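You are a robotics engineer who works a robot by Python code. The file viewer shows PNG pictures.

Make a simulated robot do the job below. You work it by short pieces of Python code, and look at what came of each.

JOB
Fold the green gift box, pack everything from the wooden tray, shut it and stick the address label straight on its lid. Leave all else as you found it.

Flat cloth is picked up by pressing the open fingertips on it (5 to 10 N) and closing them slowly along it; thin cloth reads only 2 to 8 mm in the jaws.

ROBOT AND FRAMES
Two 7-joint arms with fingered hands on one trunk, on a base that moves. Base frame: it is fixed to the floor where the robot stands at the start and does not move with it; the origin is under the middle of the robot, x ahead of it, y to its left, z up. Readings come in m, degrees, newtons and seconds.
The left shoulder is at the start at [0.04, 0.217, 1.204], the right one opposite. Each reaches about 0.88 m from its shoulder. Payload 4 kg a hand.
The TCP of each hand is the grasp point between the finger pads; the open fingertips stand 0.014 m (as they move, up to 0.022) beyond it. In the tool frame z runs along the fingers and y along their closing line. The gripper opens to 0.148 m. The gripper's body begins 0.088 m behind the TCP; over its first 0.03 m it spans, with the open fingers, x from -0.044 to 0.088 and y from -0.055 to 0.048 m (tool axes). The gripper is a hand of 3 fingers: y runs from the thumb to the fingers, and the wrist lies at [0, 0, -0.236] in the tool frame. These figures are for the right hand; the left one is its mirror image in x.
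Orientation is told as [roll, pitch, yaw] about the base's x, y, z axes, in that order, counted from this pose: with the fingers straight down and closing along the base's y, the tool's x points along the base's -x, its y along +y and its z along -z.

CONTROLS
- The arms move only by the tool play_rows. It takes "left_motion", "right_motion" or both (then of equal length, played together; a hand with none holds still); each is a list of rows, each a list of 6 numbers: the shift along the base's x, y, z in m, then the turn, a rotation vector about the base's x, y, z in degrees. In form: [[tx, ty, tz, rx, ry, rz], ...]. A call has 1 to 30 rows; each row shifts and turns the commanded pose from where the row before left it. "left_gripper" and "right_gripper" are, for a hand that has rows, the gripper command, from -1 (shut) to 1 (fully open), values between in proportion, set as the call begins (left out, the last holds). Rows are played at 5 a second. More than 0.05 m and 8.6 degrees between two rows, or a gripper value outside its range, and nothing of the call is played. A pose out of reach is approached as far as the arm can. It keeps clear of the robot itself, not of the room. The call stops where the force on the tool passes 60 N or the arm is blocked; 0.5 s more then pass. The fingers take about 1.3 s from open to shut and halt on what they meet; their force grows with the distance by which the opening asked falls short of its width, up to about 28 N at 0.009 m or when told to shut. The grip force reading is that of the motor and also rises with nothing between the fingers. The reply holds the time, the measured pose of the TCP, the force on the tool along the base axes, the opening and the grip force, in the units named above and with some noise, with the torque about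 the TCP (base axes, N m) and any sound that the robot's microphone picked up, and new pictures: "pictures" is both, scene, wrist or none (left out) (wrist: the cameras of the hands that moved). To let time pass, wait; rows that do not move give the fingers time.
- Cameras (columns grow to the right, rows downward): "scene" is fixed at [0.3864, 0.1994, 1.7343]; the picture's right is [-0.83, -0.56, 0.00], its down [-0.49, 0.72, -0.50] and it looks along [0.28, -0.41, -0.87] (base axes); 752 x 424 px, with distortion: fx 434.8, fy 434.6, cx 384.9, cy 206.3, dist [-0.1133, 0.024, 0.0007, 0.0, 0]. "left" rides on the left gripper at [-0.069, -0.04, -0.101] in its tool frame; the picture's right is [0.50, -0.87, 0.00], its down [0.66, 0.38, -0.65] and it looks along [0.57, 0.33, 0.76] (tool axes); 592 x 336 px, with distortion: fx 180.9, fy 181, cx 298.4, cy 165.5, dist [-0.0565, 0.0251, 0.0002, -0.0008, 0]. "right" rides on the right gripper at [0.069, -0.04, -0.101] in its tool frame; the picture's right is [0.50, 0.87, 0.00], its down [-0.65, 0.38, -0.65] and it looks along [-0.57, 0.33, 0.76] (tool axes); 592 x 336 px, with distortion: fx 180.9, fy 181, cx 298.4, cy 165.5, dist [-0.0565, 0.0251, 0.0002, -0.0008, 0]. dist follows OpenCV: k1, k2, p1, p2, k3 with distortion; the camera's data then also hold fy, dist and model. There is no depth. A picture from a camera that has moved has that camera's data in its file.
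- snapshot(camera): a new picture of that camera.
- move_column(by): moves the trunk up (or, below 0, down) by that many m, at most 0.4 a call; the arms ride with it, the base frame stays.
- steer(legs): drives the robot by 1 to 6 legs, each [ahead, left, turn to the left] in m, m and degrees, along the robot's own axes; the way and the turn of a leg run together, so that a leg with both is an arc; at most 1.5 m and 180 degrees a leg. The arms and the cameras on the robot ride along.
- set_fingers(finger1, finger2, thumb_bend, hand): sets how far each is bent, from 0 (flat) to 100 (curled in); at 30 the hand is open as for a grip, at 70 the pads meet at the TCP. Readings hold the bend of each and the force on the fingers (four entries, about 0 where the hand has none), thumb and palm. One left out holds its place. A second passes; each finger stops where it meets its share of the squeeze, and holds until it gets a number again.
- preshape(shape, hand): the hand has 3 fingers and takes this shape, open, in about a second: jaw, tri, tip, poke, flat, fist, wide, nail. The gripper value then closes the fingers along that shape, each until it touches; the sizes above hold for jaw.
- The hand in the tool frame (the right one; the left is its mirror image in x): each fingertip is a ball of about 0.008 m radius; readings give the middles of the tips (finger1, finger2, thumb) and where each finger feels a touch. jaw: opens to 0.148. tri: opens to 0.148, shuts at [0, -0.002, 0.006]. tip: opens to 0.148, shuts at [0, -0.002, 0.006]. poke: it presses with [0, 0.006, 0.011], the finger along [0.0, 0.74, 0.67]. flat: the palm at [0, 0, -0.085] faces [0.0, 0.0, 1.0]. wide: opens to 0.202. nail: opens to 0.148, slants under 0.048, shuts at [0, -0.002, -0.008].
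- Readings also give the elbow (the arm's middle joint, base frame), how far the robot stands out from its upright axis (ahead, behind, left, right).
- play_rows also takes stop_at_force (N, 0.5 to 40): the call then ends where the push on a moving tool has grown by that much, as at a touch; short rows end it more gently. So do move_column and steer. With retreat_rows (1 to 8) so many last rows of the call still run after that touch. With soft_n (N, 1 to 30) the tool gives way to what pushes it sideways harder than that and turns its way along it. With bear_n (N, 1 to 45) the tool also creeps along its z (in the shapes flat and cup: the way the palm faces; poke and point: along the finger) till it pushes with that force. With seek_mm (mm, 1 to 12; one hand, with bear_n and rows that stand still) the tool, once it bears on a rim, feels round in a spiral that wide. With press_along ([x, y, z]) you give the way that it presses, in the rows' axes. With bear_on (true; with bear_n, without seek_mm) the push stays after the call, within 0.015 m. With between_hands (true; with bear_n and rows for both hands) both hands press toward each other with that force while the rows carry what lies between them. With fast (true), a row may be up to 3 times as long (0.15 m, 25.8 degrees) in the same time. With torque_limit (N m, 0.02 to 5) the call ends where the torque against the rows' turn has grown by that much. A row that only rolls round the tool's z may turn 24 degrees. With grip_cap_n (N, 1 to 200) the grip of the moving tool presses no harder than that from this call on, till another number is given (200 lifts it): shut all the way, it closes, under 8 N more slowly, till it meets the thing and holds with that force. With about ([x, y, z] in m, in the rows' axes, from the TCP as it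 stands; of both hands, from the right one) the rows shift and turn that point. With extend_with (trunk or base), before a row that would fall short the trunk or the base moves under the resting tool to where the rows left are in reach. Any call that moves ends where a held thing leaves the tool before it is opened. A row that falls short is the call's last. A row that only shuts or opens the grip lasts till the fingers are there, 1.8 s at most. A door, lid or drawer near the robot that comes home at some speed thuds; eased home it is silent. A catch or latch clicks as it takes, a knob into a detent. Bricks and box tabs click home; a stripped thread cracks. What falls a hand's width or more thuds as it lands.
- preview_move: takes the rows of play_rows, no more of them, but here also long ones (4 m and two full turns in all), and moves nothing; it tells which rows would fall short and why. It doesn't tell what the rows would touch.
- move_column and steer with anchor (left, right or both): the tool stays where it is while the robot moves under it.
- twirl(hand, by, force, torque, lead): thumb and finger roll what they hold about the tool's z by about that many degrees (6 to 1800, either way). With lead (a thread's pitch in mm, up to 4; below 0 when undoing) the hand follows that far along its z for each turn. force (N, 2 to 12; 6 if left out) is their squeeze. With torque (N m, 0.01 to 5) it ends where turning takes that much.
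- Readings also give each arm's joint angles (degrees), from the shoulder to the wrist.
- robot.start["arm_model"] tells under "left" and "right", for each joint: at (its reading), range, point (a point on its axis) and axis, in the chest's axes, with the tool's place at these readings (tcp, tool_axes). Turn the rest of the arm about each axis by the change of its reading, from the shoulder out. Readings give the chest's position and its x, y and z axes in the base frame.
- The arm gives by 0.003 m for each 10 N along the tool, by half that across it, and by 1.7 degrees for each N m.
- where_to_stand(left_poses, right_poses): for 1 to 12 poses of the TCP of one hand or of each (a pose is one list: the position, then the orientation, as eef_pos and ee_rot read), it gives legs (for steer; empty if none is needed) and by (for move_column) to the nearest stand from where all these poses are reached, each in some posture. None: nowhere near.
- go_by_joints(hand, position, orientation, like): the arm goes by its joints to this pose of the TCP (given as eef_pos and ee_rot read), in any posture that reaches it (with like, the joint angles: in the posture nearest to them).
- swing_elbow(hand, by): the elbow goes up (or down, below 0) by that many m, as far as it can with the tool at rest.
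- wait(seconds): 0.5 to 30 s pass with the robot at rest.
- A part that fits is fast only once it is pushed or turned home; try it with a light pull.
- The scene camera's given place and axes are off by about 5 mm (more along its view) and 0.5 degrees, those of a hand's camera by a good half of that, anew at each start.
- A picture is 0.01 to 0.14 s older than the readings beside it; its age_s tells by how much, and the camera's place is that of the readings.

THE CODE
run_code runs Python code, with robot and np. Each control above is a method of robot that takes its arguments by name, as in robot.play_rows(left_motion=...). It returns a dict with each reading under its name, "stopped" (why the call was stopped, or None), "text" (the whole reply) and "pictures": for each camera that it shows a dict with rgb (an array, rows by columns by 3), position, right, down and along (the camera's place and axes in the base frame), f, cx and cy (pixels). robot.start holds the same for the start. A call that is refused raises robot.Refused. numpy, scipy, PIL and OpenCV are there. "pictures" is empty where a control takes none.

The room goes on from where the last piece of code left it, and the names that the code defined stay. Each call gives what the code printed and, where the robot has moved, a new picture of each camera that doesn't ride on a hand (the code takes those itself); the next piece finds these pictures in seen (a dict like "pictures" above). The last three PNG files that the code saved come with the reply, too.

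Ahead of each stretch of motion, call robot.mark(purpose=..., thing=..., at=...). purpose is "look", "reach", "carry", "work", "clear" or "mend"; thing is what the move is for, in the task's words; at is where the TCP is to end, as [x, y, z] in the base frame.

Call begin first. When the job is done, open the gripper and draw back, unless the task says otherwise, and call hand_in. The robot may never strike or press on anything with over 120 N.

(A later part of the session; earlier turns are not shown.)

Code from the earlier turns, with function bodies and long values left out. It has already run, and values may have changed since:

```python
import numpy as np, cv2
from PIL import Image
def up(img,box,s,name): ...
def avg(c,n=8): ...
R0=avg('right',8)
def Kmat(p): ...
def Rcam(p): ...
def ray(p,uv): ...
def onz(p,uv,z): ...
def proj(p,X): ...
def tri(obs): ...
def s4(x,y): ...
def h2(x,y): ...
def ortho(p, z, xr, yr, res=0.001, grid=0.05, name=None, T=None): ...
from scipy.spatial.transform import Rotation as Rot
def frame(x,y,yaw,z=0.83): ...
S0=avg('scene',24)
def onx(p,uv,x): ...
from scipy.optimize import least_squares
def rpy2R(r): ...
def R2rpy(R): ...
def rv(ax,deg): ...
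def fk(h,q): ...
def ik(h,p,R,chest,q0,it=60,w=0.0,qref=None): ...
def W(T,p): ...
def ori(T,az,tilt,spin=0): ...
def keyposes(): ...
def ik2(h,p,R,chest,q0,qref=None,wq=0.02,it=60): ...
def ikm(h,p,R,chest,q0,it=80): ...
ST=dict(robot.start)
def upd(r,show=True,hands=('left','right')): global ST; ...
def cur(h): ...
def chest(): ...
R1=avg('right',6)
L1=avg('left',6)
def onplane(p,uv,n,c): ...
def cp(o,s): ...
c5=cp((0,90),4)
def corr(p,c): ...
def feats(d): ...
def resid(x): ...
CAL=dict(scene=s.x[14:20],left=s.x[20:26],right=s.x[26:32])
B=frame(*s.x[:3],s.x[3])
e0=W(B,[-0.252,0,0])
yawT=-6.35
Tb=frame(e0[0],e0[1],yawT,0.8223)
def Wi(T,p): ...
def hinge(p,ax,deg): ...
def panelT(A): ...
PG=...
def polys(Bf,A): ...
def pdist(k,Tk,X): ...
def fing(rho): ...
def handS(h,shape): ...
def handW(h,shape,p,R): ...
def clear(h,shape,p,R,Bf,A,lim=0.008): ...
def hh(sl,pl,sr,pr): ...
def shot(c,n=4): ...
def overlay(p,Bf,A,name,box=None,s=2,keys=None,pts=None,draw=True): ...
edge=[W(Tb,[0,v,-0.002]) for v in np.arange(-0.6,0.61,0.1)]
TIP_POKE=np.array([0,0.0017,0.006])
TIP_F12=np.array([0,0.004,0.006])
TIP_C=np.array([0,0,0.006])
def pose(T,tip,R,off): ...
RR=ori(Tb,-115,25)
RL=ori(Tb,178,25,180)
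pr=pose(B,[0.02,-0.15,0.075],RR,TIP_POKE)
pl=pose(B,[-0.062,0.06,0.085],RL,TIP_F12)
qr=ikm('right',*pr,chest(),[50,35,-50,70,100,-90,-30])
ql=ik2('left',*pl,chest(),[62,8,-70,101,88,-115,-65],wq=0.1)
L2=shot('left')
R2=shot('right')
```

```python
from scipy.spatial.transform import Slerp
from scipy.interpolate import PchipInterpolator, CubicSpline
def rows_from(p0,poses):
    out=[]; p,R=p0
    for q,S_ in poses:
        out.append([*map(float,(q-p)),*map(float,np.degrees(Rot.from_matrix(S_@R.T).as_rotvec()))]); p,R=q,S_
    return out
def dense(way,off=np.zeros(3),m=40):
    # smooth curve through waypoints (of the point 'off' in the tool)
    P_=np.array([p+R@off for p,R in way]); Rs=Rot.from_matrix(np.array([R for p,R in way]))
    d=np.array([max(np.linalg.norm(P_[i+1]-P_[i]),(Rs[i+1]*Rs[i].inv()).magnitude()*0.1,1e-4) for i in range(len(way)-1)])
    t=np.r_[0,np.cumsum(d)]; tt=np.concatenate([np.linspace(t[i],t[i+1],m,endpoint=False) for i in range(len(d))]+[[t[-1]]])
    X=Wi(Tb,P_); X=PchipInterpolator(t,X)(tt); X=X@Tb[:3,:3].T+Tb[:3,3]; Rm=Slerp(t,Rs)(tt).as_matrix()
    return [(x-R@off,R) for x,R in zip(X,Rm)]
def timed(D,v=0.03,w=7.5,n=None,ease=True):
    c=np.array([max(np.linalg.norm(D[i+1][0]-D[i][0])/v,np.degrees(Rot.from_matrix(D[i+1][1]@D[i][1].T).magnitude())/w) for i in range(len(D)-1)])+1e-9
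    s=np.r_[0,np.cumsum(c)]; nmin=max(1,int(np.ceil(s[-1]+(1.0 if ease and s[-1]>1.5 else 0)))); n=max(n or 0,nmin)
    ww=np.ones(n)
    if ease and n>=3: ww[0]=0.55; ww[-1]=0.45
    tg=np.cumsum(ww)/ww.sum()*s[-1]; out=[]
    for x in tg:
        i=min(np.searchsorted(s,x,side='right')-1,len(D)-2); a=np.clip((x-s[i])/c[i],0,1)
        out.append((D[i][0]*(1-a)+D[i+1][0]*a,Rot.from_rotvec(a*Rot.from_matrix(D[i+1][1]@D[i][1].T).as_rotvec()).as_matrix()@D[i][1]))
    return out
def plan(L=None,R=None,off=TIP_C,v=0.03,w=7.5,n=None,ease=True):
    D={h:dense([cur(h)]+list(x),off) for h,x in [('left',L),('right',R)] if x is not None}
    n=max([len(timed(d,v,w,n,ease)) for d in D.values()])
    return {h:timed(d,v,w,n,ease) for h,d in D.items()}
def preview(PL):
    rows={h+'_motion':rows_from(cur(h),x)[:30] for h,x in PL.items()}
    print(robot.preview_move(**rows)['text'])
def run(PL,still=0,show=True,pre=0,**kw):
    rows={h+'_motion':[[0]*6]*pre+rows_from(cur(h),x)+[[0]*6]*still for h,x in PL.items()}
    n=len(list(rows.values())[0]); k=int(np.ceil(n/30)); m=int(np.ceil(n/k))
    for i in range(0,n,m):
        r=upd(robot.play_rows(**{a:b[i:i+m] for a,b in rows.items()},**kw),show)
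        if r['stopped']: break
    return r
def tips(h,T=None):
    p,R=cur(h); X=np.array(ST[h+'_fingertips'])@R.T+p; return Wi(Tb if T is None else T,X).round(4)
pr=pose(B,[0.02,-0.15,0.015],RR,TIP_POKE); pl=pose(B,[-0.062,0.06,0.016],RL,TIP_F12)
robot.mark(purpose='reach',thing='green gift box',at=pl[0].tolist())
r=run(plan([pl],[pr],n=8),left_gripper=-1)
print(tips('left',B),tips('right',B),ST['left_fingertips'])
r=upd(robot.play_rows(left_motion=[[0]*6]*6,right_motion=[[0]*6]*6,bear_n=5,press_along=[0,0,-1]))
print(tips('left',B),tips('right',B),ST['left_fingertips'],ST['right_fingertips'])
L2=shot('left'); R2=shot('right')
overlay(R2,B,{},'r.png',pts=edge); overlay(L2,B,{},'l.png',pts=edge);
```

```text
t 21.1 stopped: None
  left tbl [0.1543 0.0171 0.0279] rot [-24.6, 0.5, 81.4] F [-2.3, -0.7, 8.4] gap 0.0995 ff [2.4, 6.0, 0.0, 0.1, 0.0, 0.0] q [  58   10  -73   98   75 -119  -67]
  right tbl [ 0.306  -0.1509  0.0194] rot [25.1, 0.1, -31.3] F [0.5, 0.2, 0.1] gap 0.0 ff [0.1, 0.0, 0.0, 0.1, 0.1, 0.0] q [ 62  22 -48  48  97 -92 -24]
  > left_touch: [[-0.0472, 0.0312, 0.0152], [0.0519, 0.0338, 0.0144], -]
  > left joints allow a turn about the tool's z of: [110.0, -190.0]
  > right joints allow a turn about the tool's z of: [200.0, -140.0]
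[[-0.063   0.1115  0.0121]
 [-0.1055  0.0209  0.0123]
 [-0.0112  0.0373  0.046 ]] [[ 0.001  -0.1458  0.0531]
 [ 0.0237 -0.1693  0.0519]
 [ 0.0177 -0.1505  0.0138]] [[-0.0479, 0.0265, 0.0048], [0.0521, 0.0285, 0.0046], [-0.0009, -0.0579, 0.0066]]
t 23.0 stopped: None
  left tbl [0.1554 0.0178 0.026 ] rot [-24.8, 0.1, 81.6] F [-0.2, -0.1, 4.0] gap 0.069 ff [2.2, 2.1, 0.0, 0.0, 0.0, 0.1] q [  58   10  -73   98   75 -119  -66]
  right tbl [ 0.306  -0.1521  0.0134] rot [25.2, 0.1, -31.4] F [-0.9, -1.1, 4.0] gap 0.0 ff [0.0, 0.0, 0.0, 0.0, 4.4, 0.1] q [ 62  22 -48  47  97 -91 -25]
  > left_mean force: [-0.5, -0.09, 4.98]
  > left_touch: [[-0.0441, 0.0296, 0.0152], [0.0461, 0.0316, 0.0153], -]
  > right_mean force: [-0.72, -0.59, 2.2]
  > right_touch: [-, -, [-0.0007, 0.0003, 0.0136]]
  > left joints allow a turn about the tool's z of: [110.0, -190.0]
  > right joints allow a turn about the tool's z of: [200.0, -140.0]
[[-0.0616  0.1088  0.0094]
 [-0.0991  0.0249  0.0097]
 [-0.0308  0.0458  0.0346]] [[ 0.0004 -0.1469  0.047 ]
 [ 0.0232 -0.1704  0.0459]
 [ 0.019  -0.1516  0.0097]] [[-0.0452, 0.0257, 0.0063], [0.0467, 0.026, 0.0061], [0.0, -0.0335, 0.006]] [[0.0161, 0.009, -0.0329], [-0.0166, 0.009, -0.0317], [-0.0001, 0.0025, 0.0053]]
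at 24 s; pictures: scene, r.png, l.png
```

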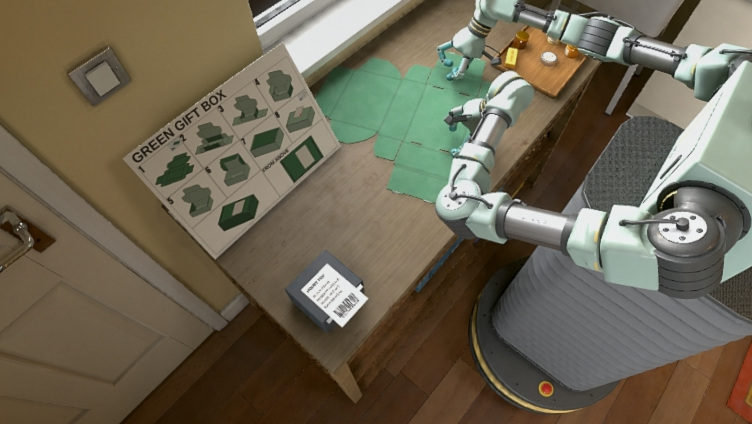

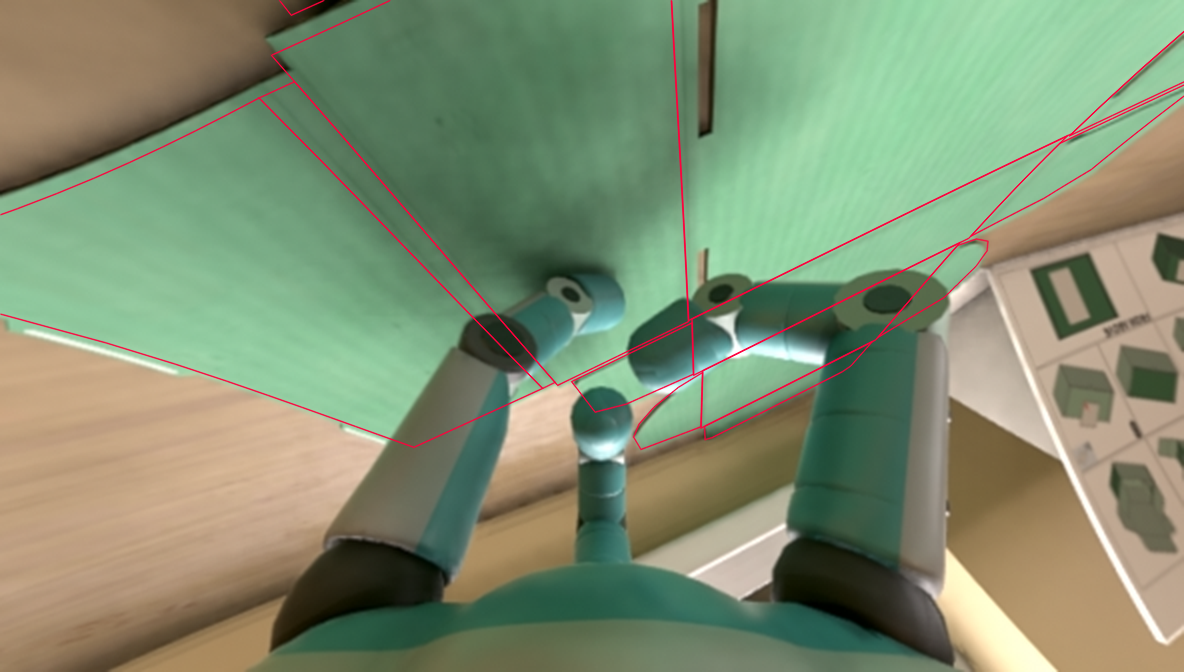

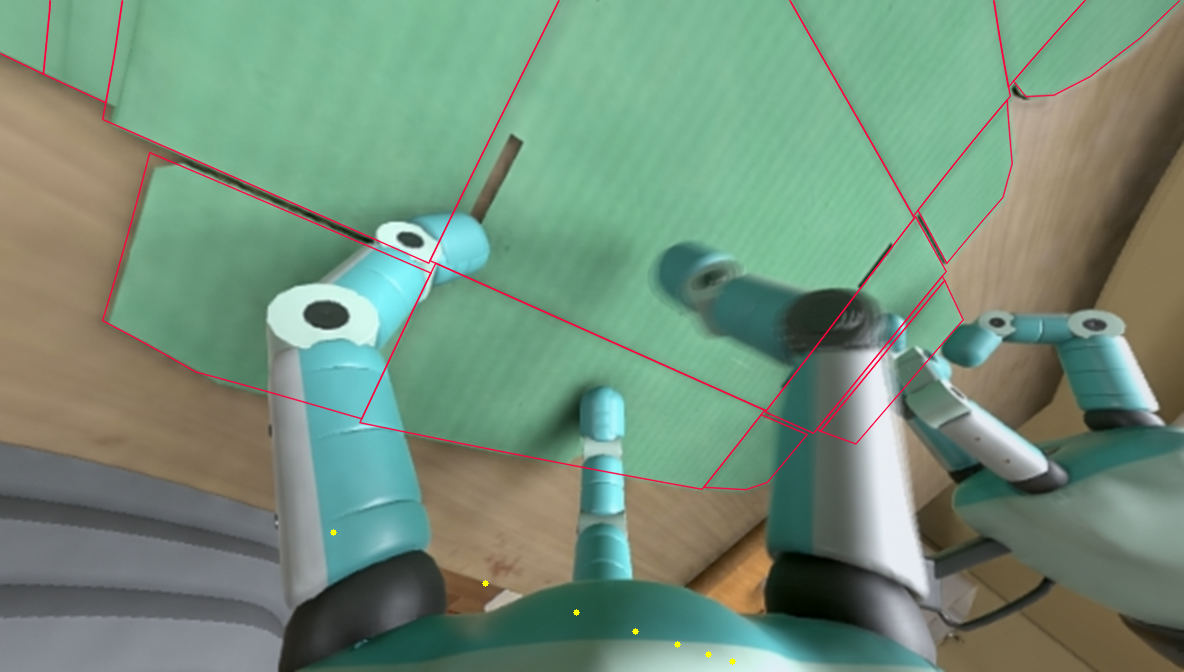

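```python
robot.mark(purpose='mend',thing='green gift box',at=pl[0].tolist())
r=upd(robot.play_rows(left_motion=[[0,0,0.008,0,0,0]]+[[0]*6]*5,left_gripper=-1),hands=('left',))
print(tips('left',B),ST['left_fingertips'])
```

```text
t 25.9 stopped: None
  left tbl [0.1572 0.0191 0.032 ] rot [-24.9, 0.1, 81.6] F [0.2, -0.6, 0.3] gap 0.0213 ff [0.1, 0.0, 0.1, 0.0, 0.1, 0.0] q [  58   10  -73   99   76 -120  -66]
  > left_mean force: [-0.24, -0.05, 0.0]
  > right_mean force: [-1.6, -0.54, 6.22]
  > right_touch: [-, -, [0.0001, -0.0015, 0.014]]
  > left joints allow a turn about the tool's z of: [110.0, -200.0]
[[-0.0578  0.0894  0.0193]
 [-0.0816  0.0383  0.0197]
 [-0.0528  0.0566  0.0281]] [[-0.0277, 0.0154, 0.0068], [0.0286, 0.0163, 0.0061], [0.0003, -0.0044, 0.0064]]
at 26 s; pictures: scene
```

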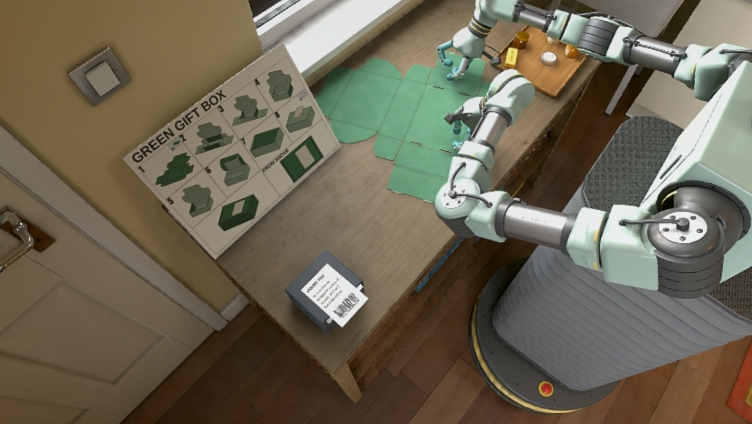

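```python
r=upd(robot.snapshot(camera='left')); print(r.keys())
print(tips('left',B),ST['left_fingertips'],ST['left_grasp_force'],ST['left_bend'])
overlay(corr(r['pictures']['left'],CAL['left']),B,{},'l.png',pts=edge);
```

```text
t None stopped: None
  > taken
dict_keys(['stopped', 'text', 'taken', 'pictures'])
[[-0.0578  0.0894  0.0193]
 [-0.0816  0.0383  0.0197]
 [-0.0528  0.0566  0.0281]] [[-0.0277, 0.0154, 0.0068], [0.0286, 0.0163, 0.0061], [0.0003, -0.0044, 0.0064]] 0.0 [57.0, 56.0, 70.0]
at 27 s; pictures: l.png
```

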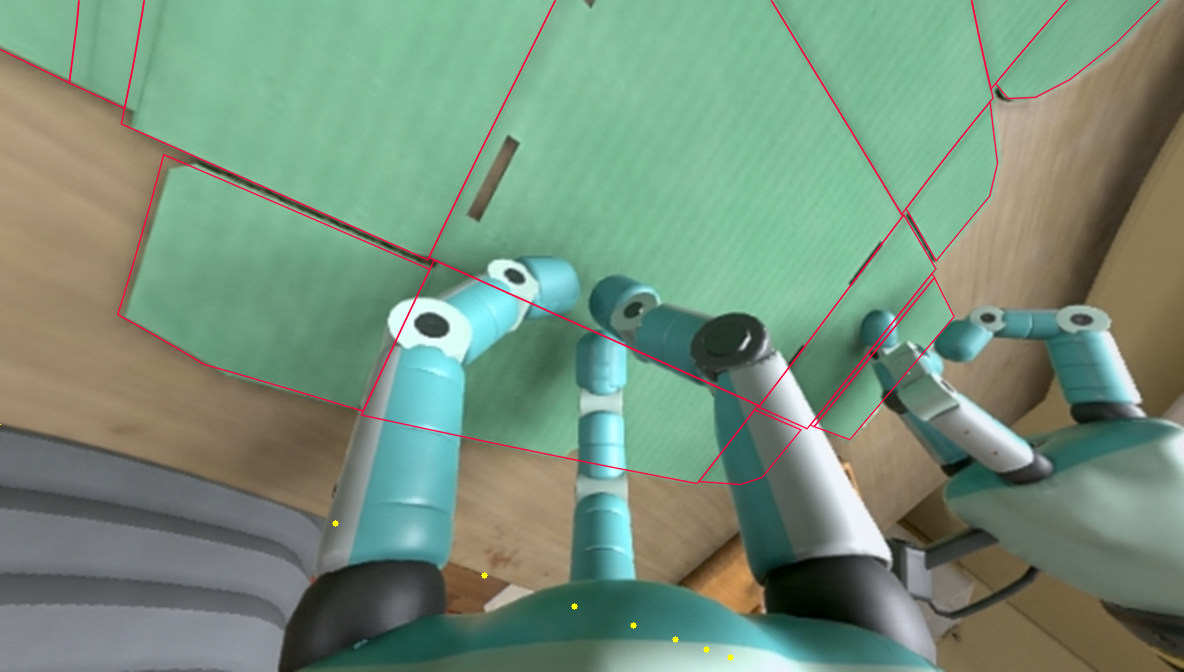

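```python
robot.mark(purpose='reach',thing='green gift box',at=pl[0].tolist())
d=W(B,[-0.062,0.06,0.02])-(cur('left')[0]+cur('left')[1]@TIP_F12)
r=upd(robot.play_rows(left_motion=[[d[0],d[1],-0.008,0,0,0]]+[[0]*6]*5,bear_n=5,press_along=[0,0,-1]),hands=('left',))
print(tips('left',B),ST['left_fingertips'],ST['left_grasp_force'],ST['left_bend'])
```

```text
t 28.5 stopped: None
  left tbl [0.1548 0.0188 0.0169] rot [-25.1, 0.1, 81.5] F [-2.0, 1.6, 7.0] gap 0.0001 ff [0.1, 0.0, 0.0, 0.1, 0.0, 0.0] q [  57   10  -74   98   73 -118  -67]
  > left_mean force: [-0.23, 0.46, 1.7]
  > right_mean force: [-0.47, 0.07, 6.25]
  > right_touch: [-, -, [-0.0011, -0.0008, 0.0143]]
  > left joints allow a turn about the tool's z of: [110.0, -180.0]
[[-0.0606  0.066   0.0101]
 [-0.0653  0.0565  0.0106]
 [-0.0563  0.058   0.014 ]] [[-0.0055, 0.0045, 0.0054], [0.0051, 0.0047, 0.0048], [0.0001, -0.0036, 0.0049]] 28.0 [71.0, 71.0, 70.0]
at 29 s; pictures: scene
```

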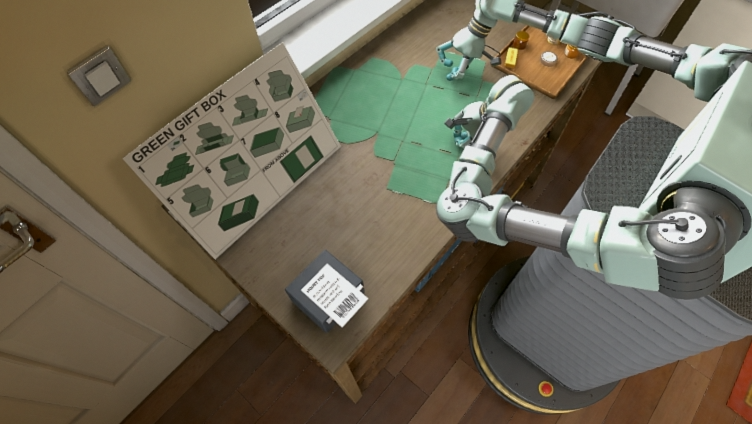

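```python
S0c=corr(S0,CAL['scene']); R1c=corr(R1,CAL['right'])
card=Wi(Tb,onz(S0c,(341,147),0.821)); print('card corner',card, Wi(Tb,tri([(S0c,(341,147)),(corr(R0,CAL['right']),c5(995,601))])[0]))
for a,b in [((806,247),(555,398)),((1058,388),(657,264)),((1226,175),(280,76)),((985,60),(285,311))]:
    X,e=tri([(S0c,s4(*a)),(R1c,h2(*b))]); print('tray',Wi(Tb,X).round(3),np.round(e,4))
def bf(u,v,yaw): return Tb@frame(u,v,yaw,0)
b0=np.array([*Wi(Tb,B[:3,3])[:2],21.8]); b1=np.array([0.040,0.055,0.0])
def bpath(s): 
    b=b0+(b1-b0)*s; b[1]+=0.007*np.sin(np.pi*min(1,s*2.5))*(s<0.4); return b
for s_ in [0,.05,.1,.15,.2,.3,.4,.6,.8,1]:
    Bf=bf(*bpath(s_)); T=panelT({}); X=W(Tb,[card[0],card[1],0])[None]
    print(s_,Wi(Tb,W(Bf,[-.068,-.269,0])).round(3),Wi(Tb,W(Bf,[.068,-.269,0])).round(3),round(min(pdist(k,Bf@T[k],X)[0] for k in PG),4))
```

```text
card corner [ 0.37427753  0.23773945 -0.0013    ] [0.37403978 0.23746613 0.00364021]
tray [ 0.247 -0.28   0.011] [0. 0.]
tray [ 0.032 -0.282  0.009] [0.0001 0.0001]
tray [ 0.041 -0.581  0.011] [0.0002 0.0002]
tray [ 0.259 -0.575  0.012] [0.0019 0.0019]
0 [ 0.271 -0.289  0.   ] [ 0.397 -0.239  0.   ] 0.014
0.05 [ 0.256 -0.284  0.   ] [ 0.383 -0.236  0.   ] 0.0091
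0.1 [ 0.241 -0.279  0.   ] [ 0.369 -0.233  0.   ] 0.0048
0.15 [ 0.226 -0.274  0.   ] [ 0.355 -0.231  0.   ] 0.0015
0.2 [ 0.211 -0.271  0.   ] [ 0.341 -0.23   0.   ] 0.0
0.3 [ 0.181 -0.266  0.   ] [ 0.312 -0.23   0.   ] 0.0
0.4 [ 0.151 -0.264  0.   ] [ 0.283 -0.233  0.   ] 0.0017
0.6 [ 0.091 -0.249  0.   ] [ 0.226 -0.228  0.   ] 0.0219
0.8 [ 0.031 -0.232  0.   ] [ 0.167 -0.222  0.   ] 0.0459
1 [-0.028 -0.214  0.   ] [ 0.108 -0.214  0.   ] 0.0722
at 29 s; pictures: none, as the robot has not moved
```

```python
def bfc(u,v,ps): # box frame from right flap front corner
    T=bf(0,0,ps); T[:3,3]=W(Tb,[u,v,0])-T[:3,:3]@np.array([-.068,-.269,0]); return T
WP=[bfc(0.259,-0.277,16),bfc(0.22,-0.268,11),bfc(0.12,-0.25,5),bf(*b1)]
cl=Wi(B,cur('left')[0]+cur('left')[1]@TIP_F12); cr=Wi(B,cur('right')[0]+cur('right')[1]@TIP_POKE); Rl_rel=B[:3,:3].T@cur('left')[1]
print(cl,cr)
def slideposes(Ts): return [pose(T,cl,T[:3,:3]@Rl_rel,TIP_F12) for T in Ts],[pose(T,cr,cur('right')[1],TIP_POKE) for T in Ts]
def binterp(Ts,counts):
    P_=np.array([[*Wi(Tb,T[:3,3])[:2],np.degrees(np.arctan2(*(Tb[:3,:3].T@T[:3,0])[[1,0]]))] for T in Ts]); t=np.r_[0,np.cumsum(counts)]
    return [bf(*x) for x in PchipInterpolator(t,P_)(np.arange(1,t[-1]+1))]
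Ts=binterp([B]+WP,[5,4,5,8])
Lp,Rp=slideposes(Ts[:9])
robot.mark(purpose='carry',thing='green gift box',at=slideposes(Ts[-1:])[0][0][0].tolist())
r=run({'left':Lp,'right':Rp},bear_n=5,press_along=[0,0,-1])
B1=Ts[8]; print(tips('left',B1),tips('right',B1))
overlay(shot('right'),B1,{},'r.png',pts=edge); overlay(shot('left'),B1,{},'l.png',pts=edge); overlay(shot('scene'),B1,{},'s.png',(290,0,630,260),4,pts=edge);
```

```text
[-0.06214241  0.06064775  0.00978485] [ 0.01947605 -0.15111408  0.01010991]
t 31.0 stopped: None
  left tbl [0.1634 0.0558 0.0167] rot [-25.0, 0.3, 70.9] F [1.5, -1.8, 4.2] gap 0.0001 ff [0.1, 0.1, 0.0, 0.1, 0.0, 0.1] q [  57   18  -72  102   72 -108  -85]
  right tbl [ 0.2827 -0.1381  0.0139] rot [25.2, 0.0, -31.4] F [2.0, 0.0, 4.5] gap 0.0 ff [0.0, 0.0, 0.0, 0.0, 3.8, 0.0] q [ 58  25 -49  60  97 -92 -16]
  > right_touch: [-, -, [0.0003, -0.0002, 0.0149]]
  > left joints allow a turn about the tool's z of: [90.0, -230.0]
  > right joints allow a turn about the tool's z of: [190.0, -150.0]
[[-0.0612  0.0653  0.0099]
 [-0.0659  0.0555  0.011 ]
 [-0.0559  0.058   0.0136]] [[ 0.0018 -0.1487  0.0475]
 [ 0.0286 -0.1676  0.0464]
 [ 0.02   -0.1508  0.008 ]]
at 31 s; pictures: scene, r.png, l.png, s.png
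```

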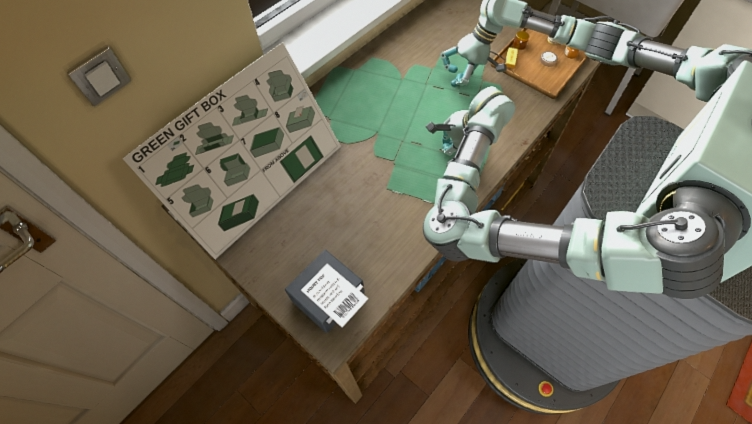

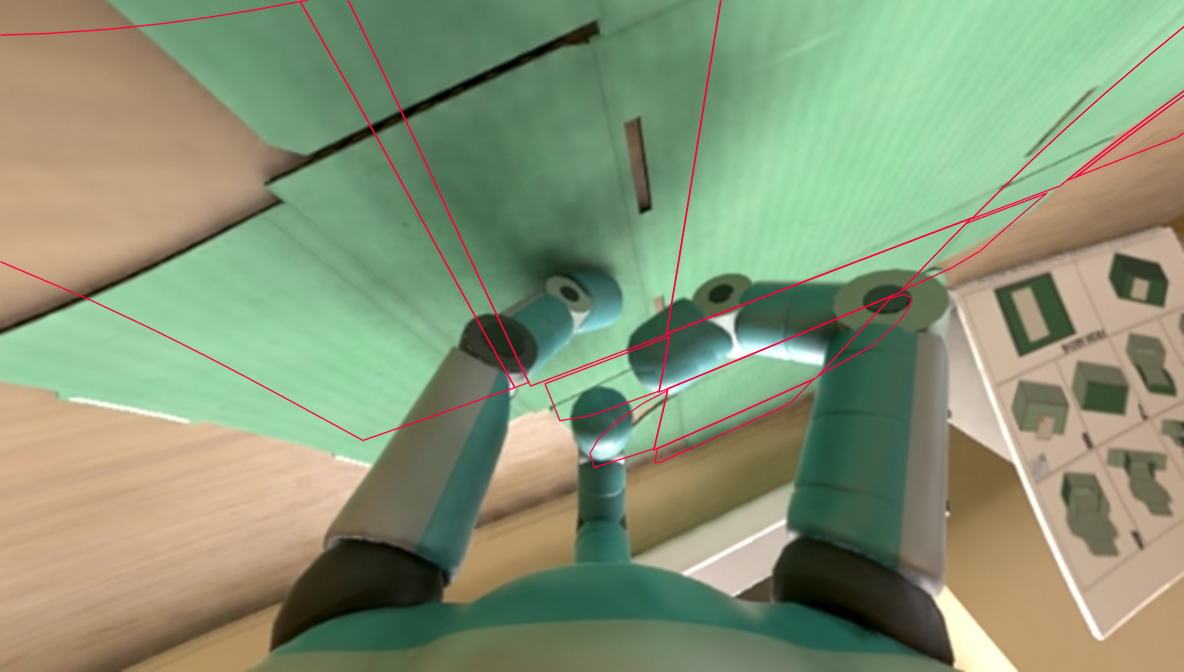

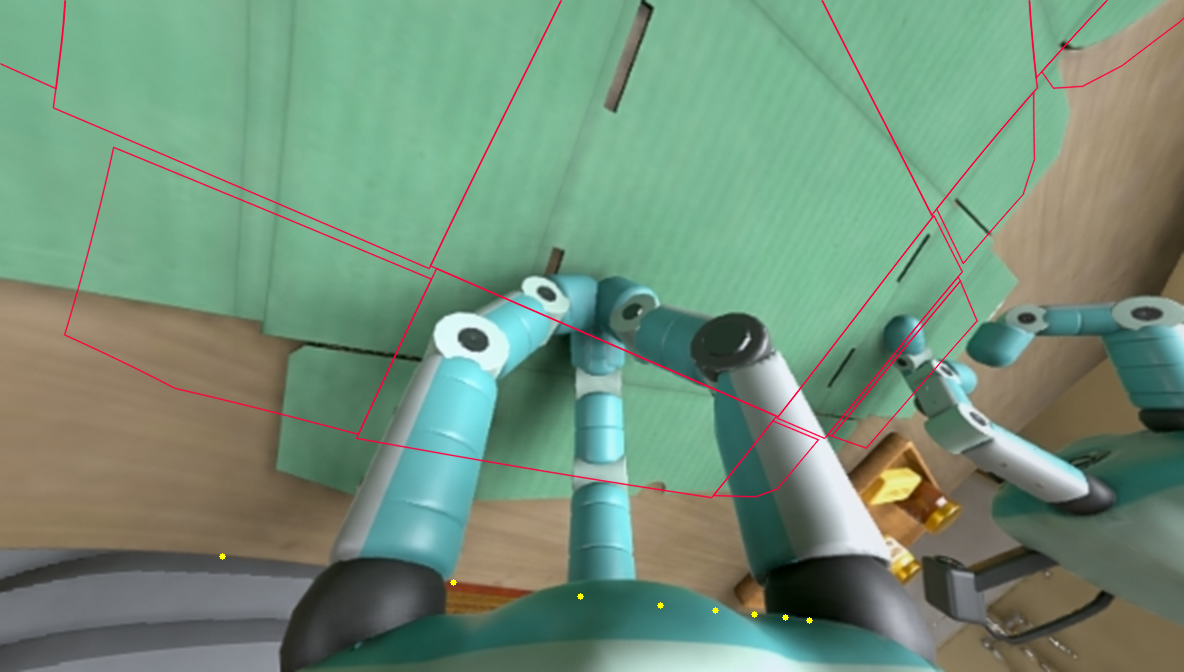

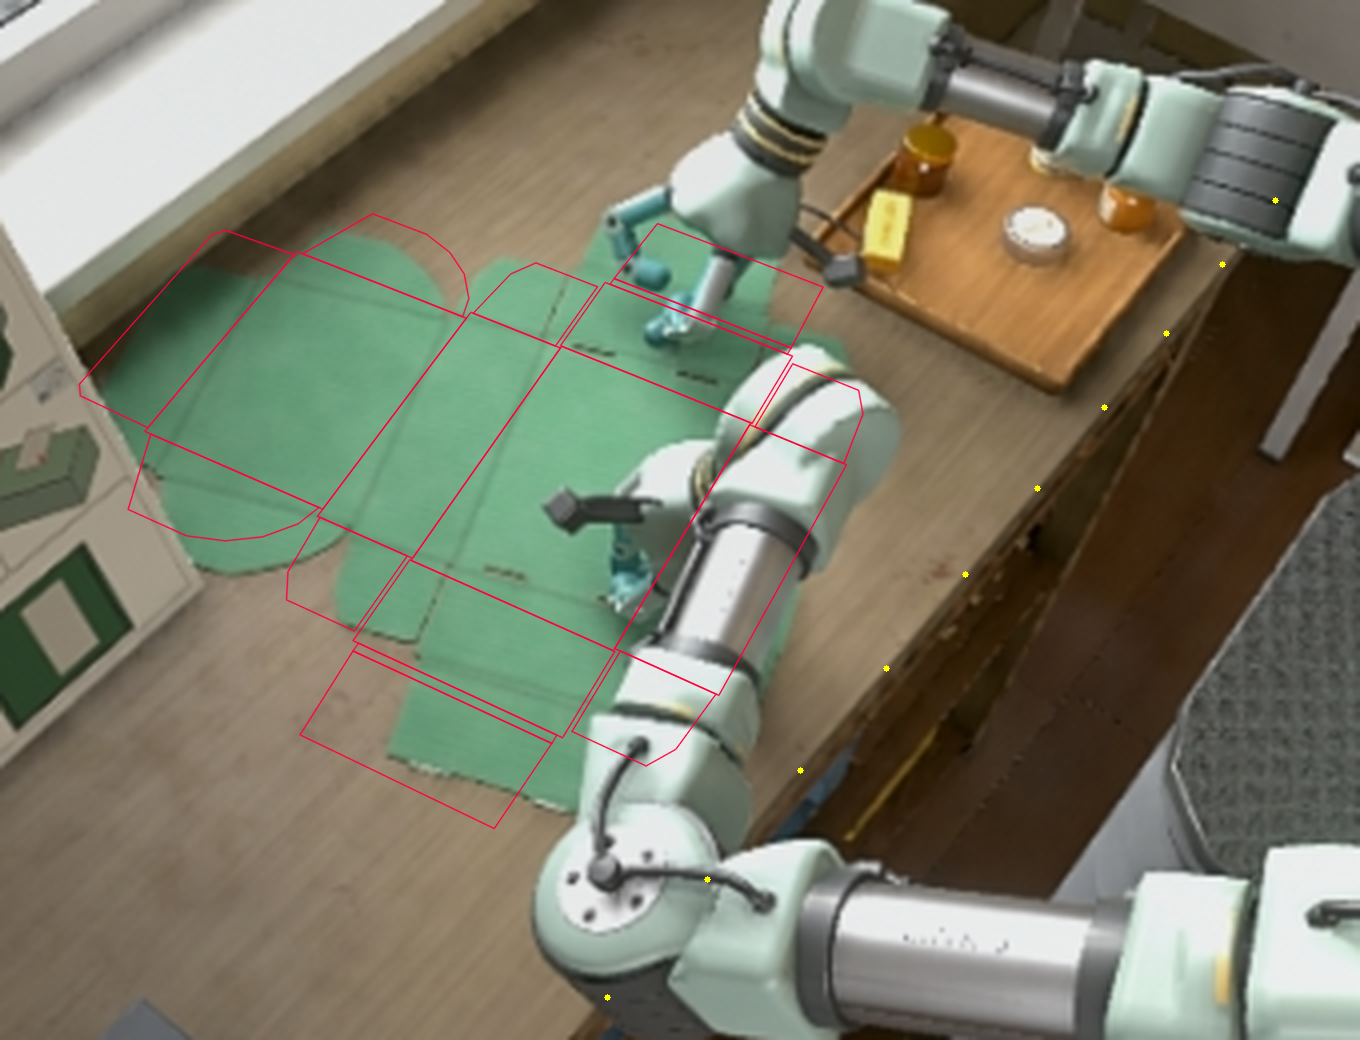

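```python
def fitbox(obs,Bf,A,free=('u','v','yaw'),prior=None):
    # obs: (picture, pixel, panel, (u,v)) or (picture, pixel, panel, (u,v),(u2,v2)) for a point on an edge
    base=Wi(Tb,Bf[:3,3]); Rm=Tb[:3,:3].T@Bf[:3,:3]; yaw,pit,rol=Rot.from_matrix(Rm).as_euler('ZYX',degrees=True)
    P0=dict(A); P0.update(u=base[0],v=base[1],z=base[2],yaw=yaw,pitch=pit,roll=rol)
    def mk(x):
        Q=dict(P0); Q.update(zip(free,x)); T=np.eye(4); T[:3,:3]=Rot.from_euler('ZYX',[Q['yaw'],Q['pitch'],Q['roll']],degrees=True).as_matrix(); T[:3,3]=[Q['u'],Q['v'],Q['z']]
        return Tb@T,Q
    x0=np.array([P0.get(k,0.) for k in free],float); sc=np.array([0.001 if k in 'uvz' else 1. for k in free])
    def f(x):
        T,Q=mk(x); PT=panelT(Q); out=[]
        for o in obs:
            p,uv,k=o[:3]; d=ray(p,uv); c=np.array(p['position']); X=W(T@PT[k],[*o[3],0]); dist=np.linalg.norm(X-c); sg=np.hypot(0.0007,dist*0.6/p['f'])
            if len(o)==4:
                e=np.cross(X-c,d); a=np.cross(d,[0.3,0.5,0.8]); a/=np.linalg.norm(a); out+=[e@a/sg,e@np.cross(d,a)/sg]
            else:
                Y=W(T@PT[k],[*o[4],0]); n=np.cross(Y-X,d); out.append((X-c)@n/np.linalg.norm(n)/sg)
        return np.r_[out,(x-x0)/sc/40]
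    s=least_squares(f,x0,x_scale=sc); T,Q=mk(s.x); sd=np.sqrt(np.diag(np.linalg.inv(s.jac.T@s.jac)))
    print({k:(round(float(a),4 if k in 'uvz' else 1),round(float(b),4 if k in 'uvz' else 1)) for k,a,b in zip(free,s.x,sd)},'res',s.fun[:-len(free)].round(1))
    return T,{k:v for k,v in Q.items() if k not in ('u','v','z','yaw','pitch','roll')}
L3=shot('left'); R3=shot('right')
B,_=fitbox([(L3,h2(628,57),'base',(.0393,.107)),(L3,h2(263,333),'base',(-.075,.187)),(L3,h2(957,200),'base',(.076,-.112)),(L3,h2(913,258),'base',(.0393,-.107)),(L3,h2(841,368),'base',(-.0393,-.107)),(R3,h2(637,165),'base',(-.0393,-.107)),(R3,h2(267,185),'base',(-.075,-.187))],B,{},('u','v','yaw','z'))
overlay(R3,B,{},'r.png',pts=edge); overlay(L3,B,{},'l.png',pts=edge)
ortho(L3,0,(-0.16,0.24),(-0.1,0.3),0.0004,0.02,'o2.png',B);
```

```text
{'u': (0.2333, 0.0004), 'v': (-0.0142, 0.0004), 'yaw': (21.5, 0.2), 'z': (0.0015, 0.0006)} res [-0.4  2.  -2.6  0.1  0.3 -0.1 -0.   0.3  0.2 -0.1  1.  -2.5  0.9 -1.9]
at 31 s; pictures: r.png, l.png, o2.png
```

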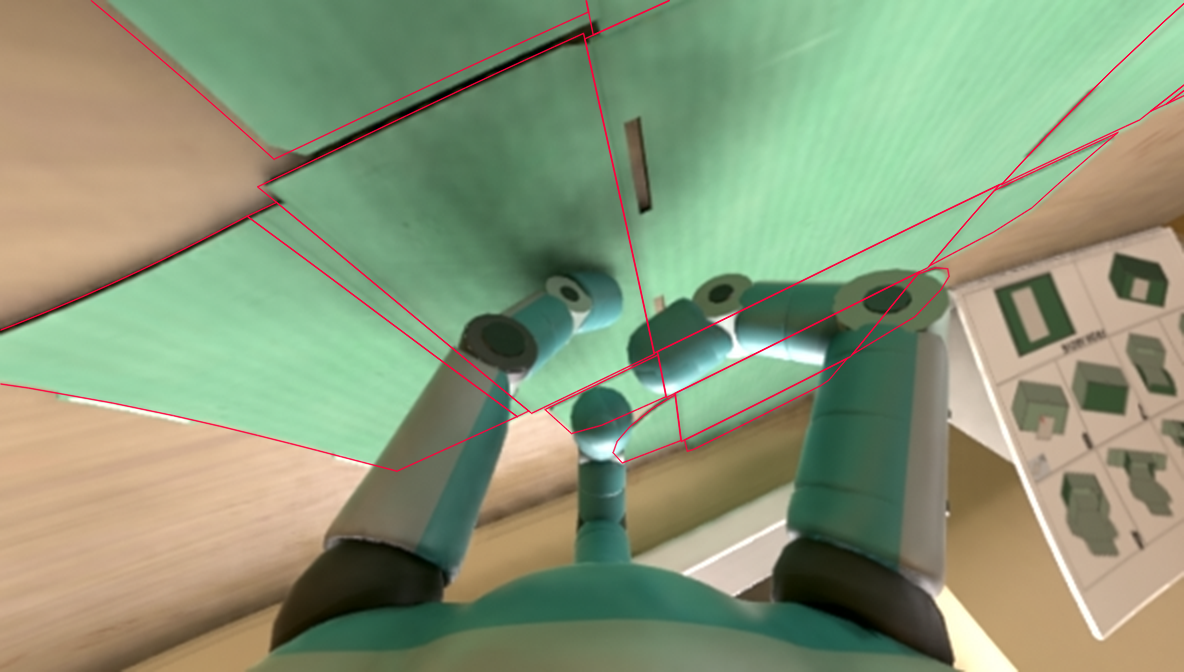

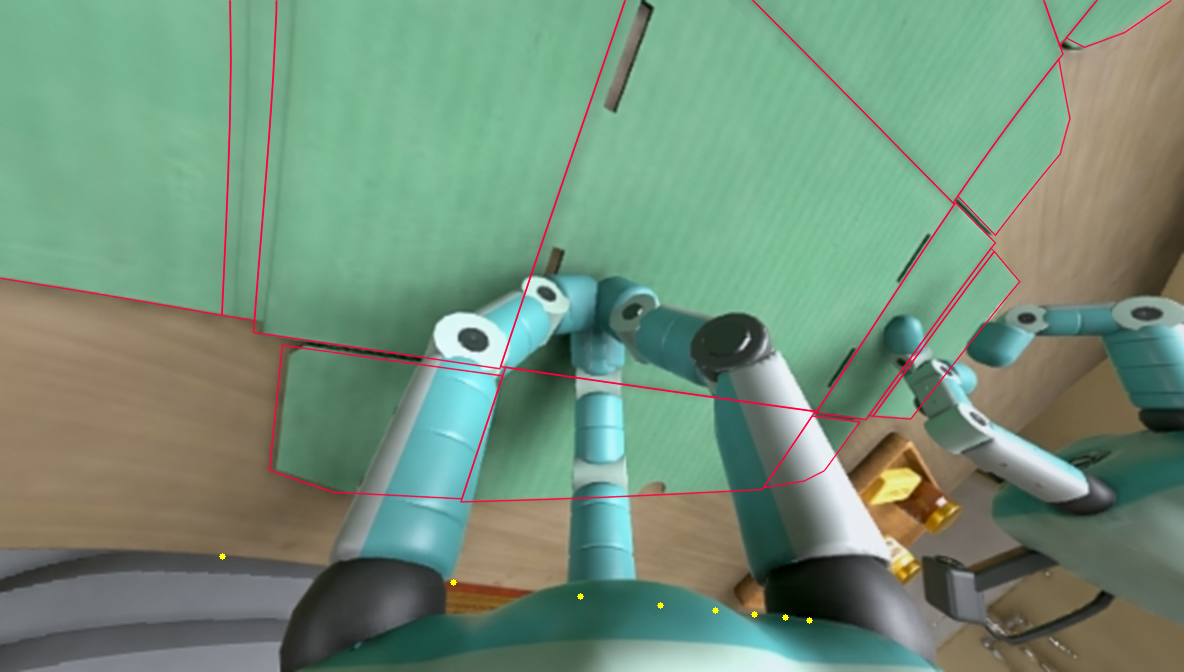

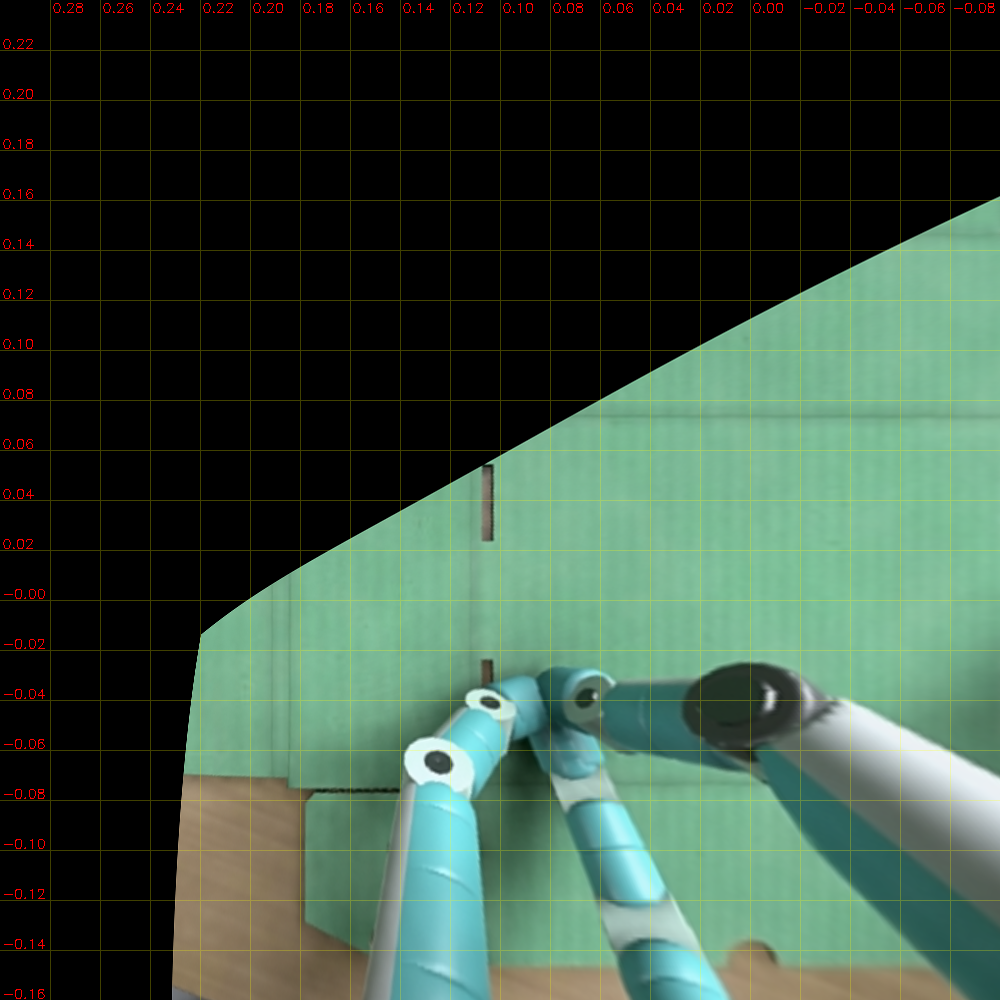

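```python
Tb[2,3]=B[2,3]
SV=0.988
for k in PG: PG[k]=[(u,v*SV) for u,v in PG[k]]
def panelT(A):
    g=lambda k:A.get(k,0); I=np.eye(4); T={'base':I}; z=-0.001
    T['front']=hinge([-.074,0,z],[0,1,0],g('front')); T['back']=hinge([.074,0,z],[0,-1,0],g('back'))
    T['lid']=T['back']@hinge([.147,0,z],[0,-1,0],g('lid')); T['tuck']=T['lid']@hinge([.291,0,z],[0,-1,0],g('tuck'))
    for s,n in [(1,'L'),(-1,'R')]:
        T['fe'+n]=T['front']@hinge([0,s*.110*SV,z],[s,0,0],g('fe'+n)); T['be'+n]=T['back']@hinge([0,s*.110*SV,z],[s,0,0],g('be'+n))
        T['w'+n]=T['lid']@hinge([0,s*.103*SV,z],[s,0,0],g('w'+n))
        T['o'+n]=hinge([0,s*.112*SV,z],[s,0,0],g('o'+n)); T['s'+n]=T['o'+n]@hinge([0,s*.187*SV,z],[s,0,0],g('i'+n)/2); T['i'+n]=T['s'+n]@hinge([0,s*.194*SV,z],[s,0,0],g('i'+n)/2)
    return T
def fing(rho):
    a=(rho-0.008)/0.074
    return [(0.038,-0.093),(0.033+0.033*a,-0.041-0.007*a*a),(0.015+0.064*a,-0.012-0.004*a),(rho,0.006)]
def tipat(h,off): p,R=cur(h); return p+R@off
RR=ori(Tb,-172,32,90); print('tool y',Tb[:3,:3].T@RR[:,1])
if (Tb[:3,:3].T@RR[:,1])[1]<0: RR=ori(Tb,-172,32,-90)
RL=ori(Tb,172,36,180)
tR=[0.085,-0.188]; tL=[0.153,0.139]
Lw=[(cur('left')[0]+[0,0,0.015],cur('left')[1]),pose(B,[0.07,0.125,0.04],RL,TIP_POKE),pose(B,[*tL,0.028],RL,TIP_POKE)]
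Rw=[(cur('right')[0]+[0,0,0.012],cur('right')[1]),pose(B,[*tR,0.024],RR,TIP_POKE)]
PL=plan(Lw,Rw); print(len(PL['left'])); preview(PL)
print(clear('left','poke',*pose(B,[*tL,0.006],RL,TIP_POKE),B,{}),clear('right','poke',*pose(B,[*tR,0.006],RR,TIP_POKE),B,{}))
robot.mark(purpose='mend',thing='green gift box',at=Lw[-1][0].tolist())
r=run(PL)
r=upd(robot.preshape(shape='poke',hand='left'),hands=('left',))
print(tips('left',B),tips('right',B))
overlay(shot('right'),B,{},'r.png',pts=edge); overlay(shot('left'),B,{},'l.png',pts=edge);
```

```text
tool y [ 1.39173101e-01 -9.90268069e-01  1.17665714e-16]
9
every row is in reach
left fingertips at the last pose, as now bent (base frame): [[0.816, -0.36, 0.849], [0.813, -0.369, 0.849], [0.82, -0.366, 0.854]]
right fingertips at the last pose, as now bent (base frame): [[0.8, -0.692, 0.87], [0.828, -0.691, 0.886], [0.834, -0.7, 0.845]]
[(1, 'table', 'thtip'), (4, 'beL', 'thtip'), (5, 'wL', 'thtip')] [(1, 'table', 'thtip'), (3, 'beR', 'thtip'), (4, 'oR', 'thtip'), (5, 'oR', 'th3'), (6, 'iR', 'th3'), (6, 'oR', 'f13'), (6, 'sR', 'th3'), (7, 'iR', 'thtip'), (7, 'oR', 'f12'), (7, 'sR', 'thtip')]
t 33.4 stopped: None
  left tbl [0.3223 0.1722 0.0324] rot [-35.8, -0.1, 75.6] F [1.1, 0.2, 0.4] gap 0.0001 ff [0.0, 0.0, 0.0, 0.1, 0.0, 0.0] q [  61   24  -67   78   60  -78 -115]
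  right tbl [ 0.3764 -0.1595  0.028 ] rot [-0.2, -31.9, 1.7] F [0.3, 0.7, -0.2] gap 0.0 ff [0.0, 0.1, 0.0, 0.1, 0.1, 0.0] q [ 62  20 -56  56  65 -74 -48]
  > left joints allow a turn about the tool's z of: [60.0, -280.0]
  > right joints allow a turn about the tool's z of: [300.0, -130.0]
t 35.0 stopped: None
  left tbl [0.3222 0.1726 0.0324] rot [-35.8, -0.3, 75.5] F [-0.6, -0.5, -0.1] gap 0.0001 ff [0.1, 0.0, 0.0, 0.0, 0.1, 0.0] q [  61   24  -67   78   60  -79 -114]
[[0.1373 0.165  0.0526]
 [0.1219 0.1411 0.0518]
 [0.1499 0.1419 0.0263]] [[ 0.0524 -0.1714  0.0473]
 [ 0.08   -0.178   0.0636]
 [ 0.0837 -0.1881  0.0222]]
at 35 s; pictures: scene, r.png, l.png
```

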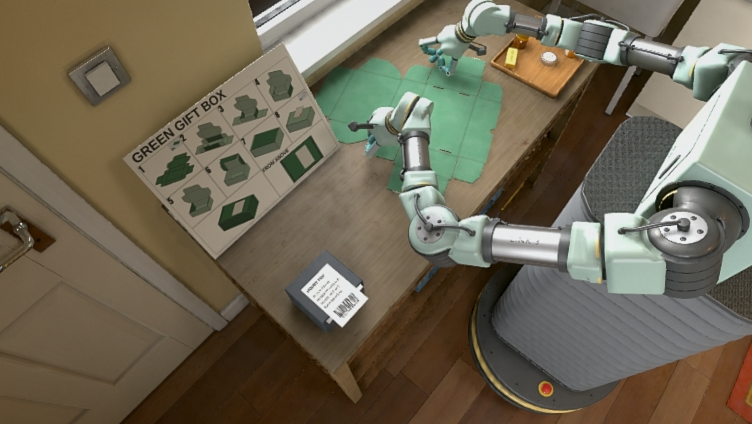

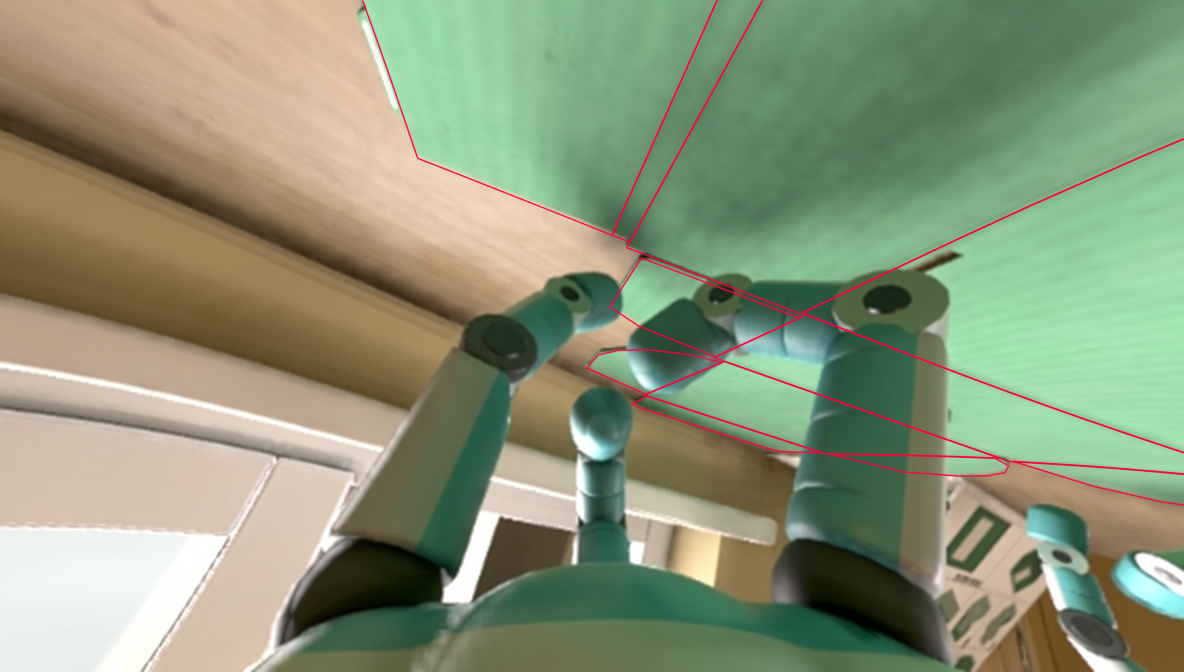

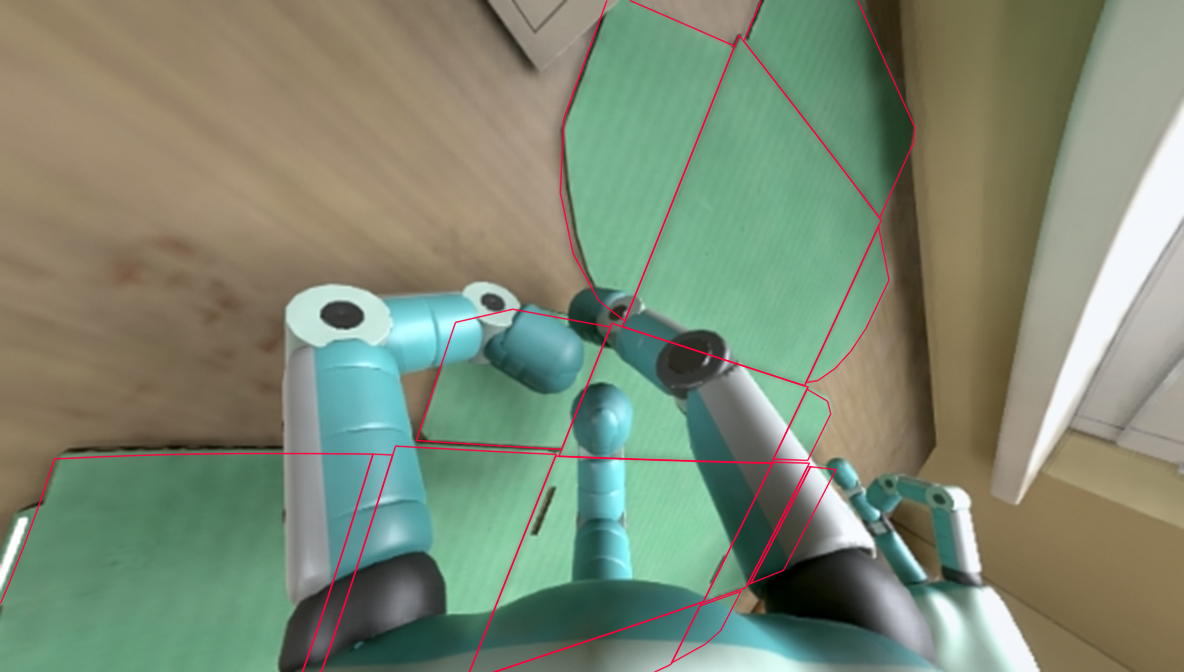

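```python
def thumb(h): return np.array(ST[h+'_fingertips'][2])
Lw=[pose(B,[0.153,0.139,0.012],cur('left')[1],thumb('left'))]; Rw=[pose(B,[0.085,-0.188,0.012],cur('right')[1],thumb('right'))]
robot.mark(purpose='reach',thing='green gift box',at=Lw[-1][0].tolist())
r=run(plan(Lw,Rw,n=2),still=5,bear_n=4,press_along=[0,0,-1])
print(tips('left',B),tips('right',B),ST['left_fingertips'][2],ST['right_fingertips'][2])
```

```text
t 36.6 stopped: None
  left tbl [0.3254 0.1722 0.01  ] rot [-35.9, -0.4, 75.7] F [0.7, 0.8, 2.4] gap 0.0001 ff [0.1, 0.0, 0.0, 0.0, 2.3, 0.0] q [  59   22  -67   74   57  -74 -117]
  right tbl [ 0.3789 -0.1586  0.011 ] rot [-0.6, -32.2, 1.8] F [0.6, -1.1, 4.8] gap 0.0 ff [0.0, 0.0, 0.0, 0.1, 4.7, 0.1] q [ 62  19 -56  53  63 -71 -50]
  > left_mean force: [0.13, 0.07, 0.11]
  > left_touch: [-, -, [0.0022, 0.0017, 0.0148]]
  > right_mean force: [0.46, -0.75, 2.46]
  > right_touch: [-, -, [0.0048, 0.0017, 0.0148]]
  > left joints allow a turn about the tool's z of: [60.0, -270.0]
  > right joints allow a turn about the tool's z of: [290.0, -120.0]
[[0.1377 0.1666 0.031 ]
 [0.1233 0.1387 0.0306]
 [0.1572 0.1379 0.0051]] [[ 0.0545 -0.1714  0.0302]
 [ 0.0821 -0.178   0.0466]
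 [ 0.0864 -0.1875  0.0054]] [0.0, -0.0003, 0.0062] [-0.0001, 0.0011, 0.0066]
at 37 s; pictures: scene
```

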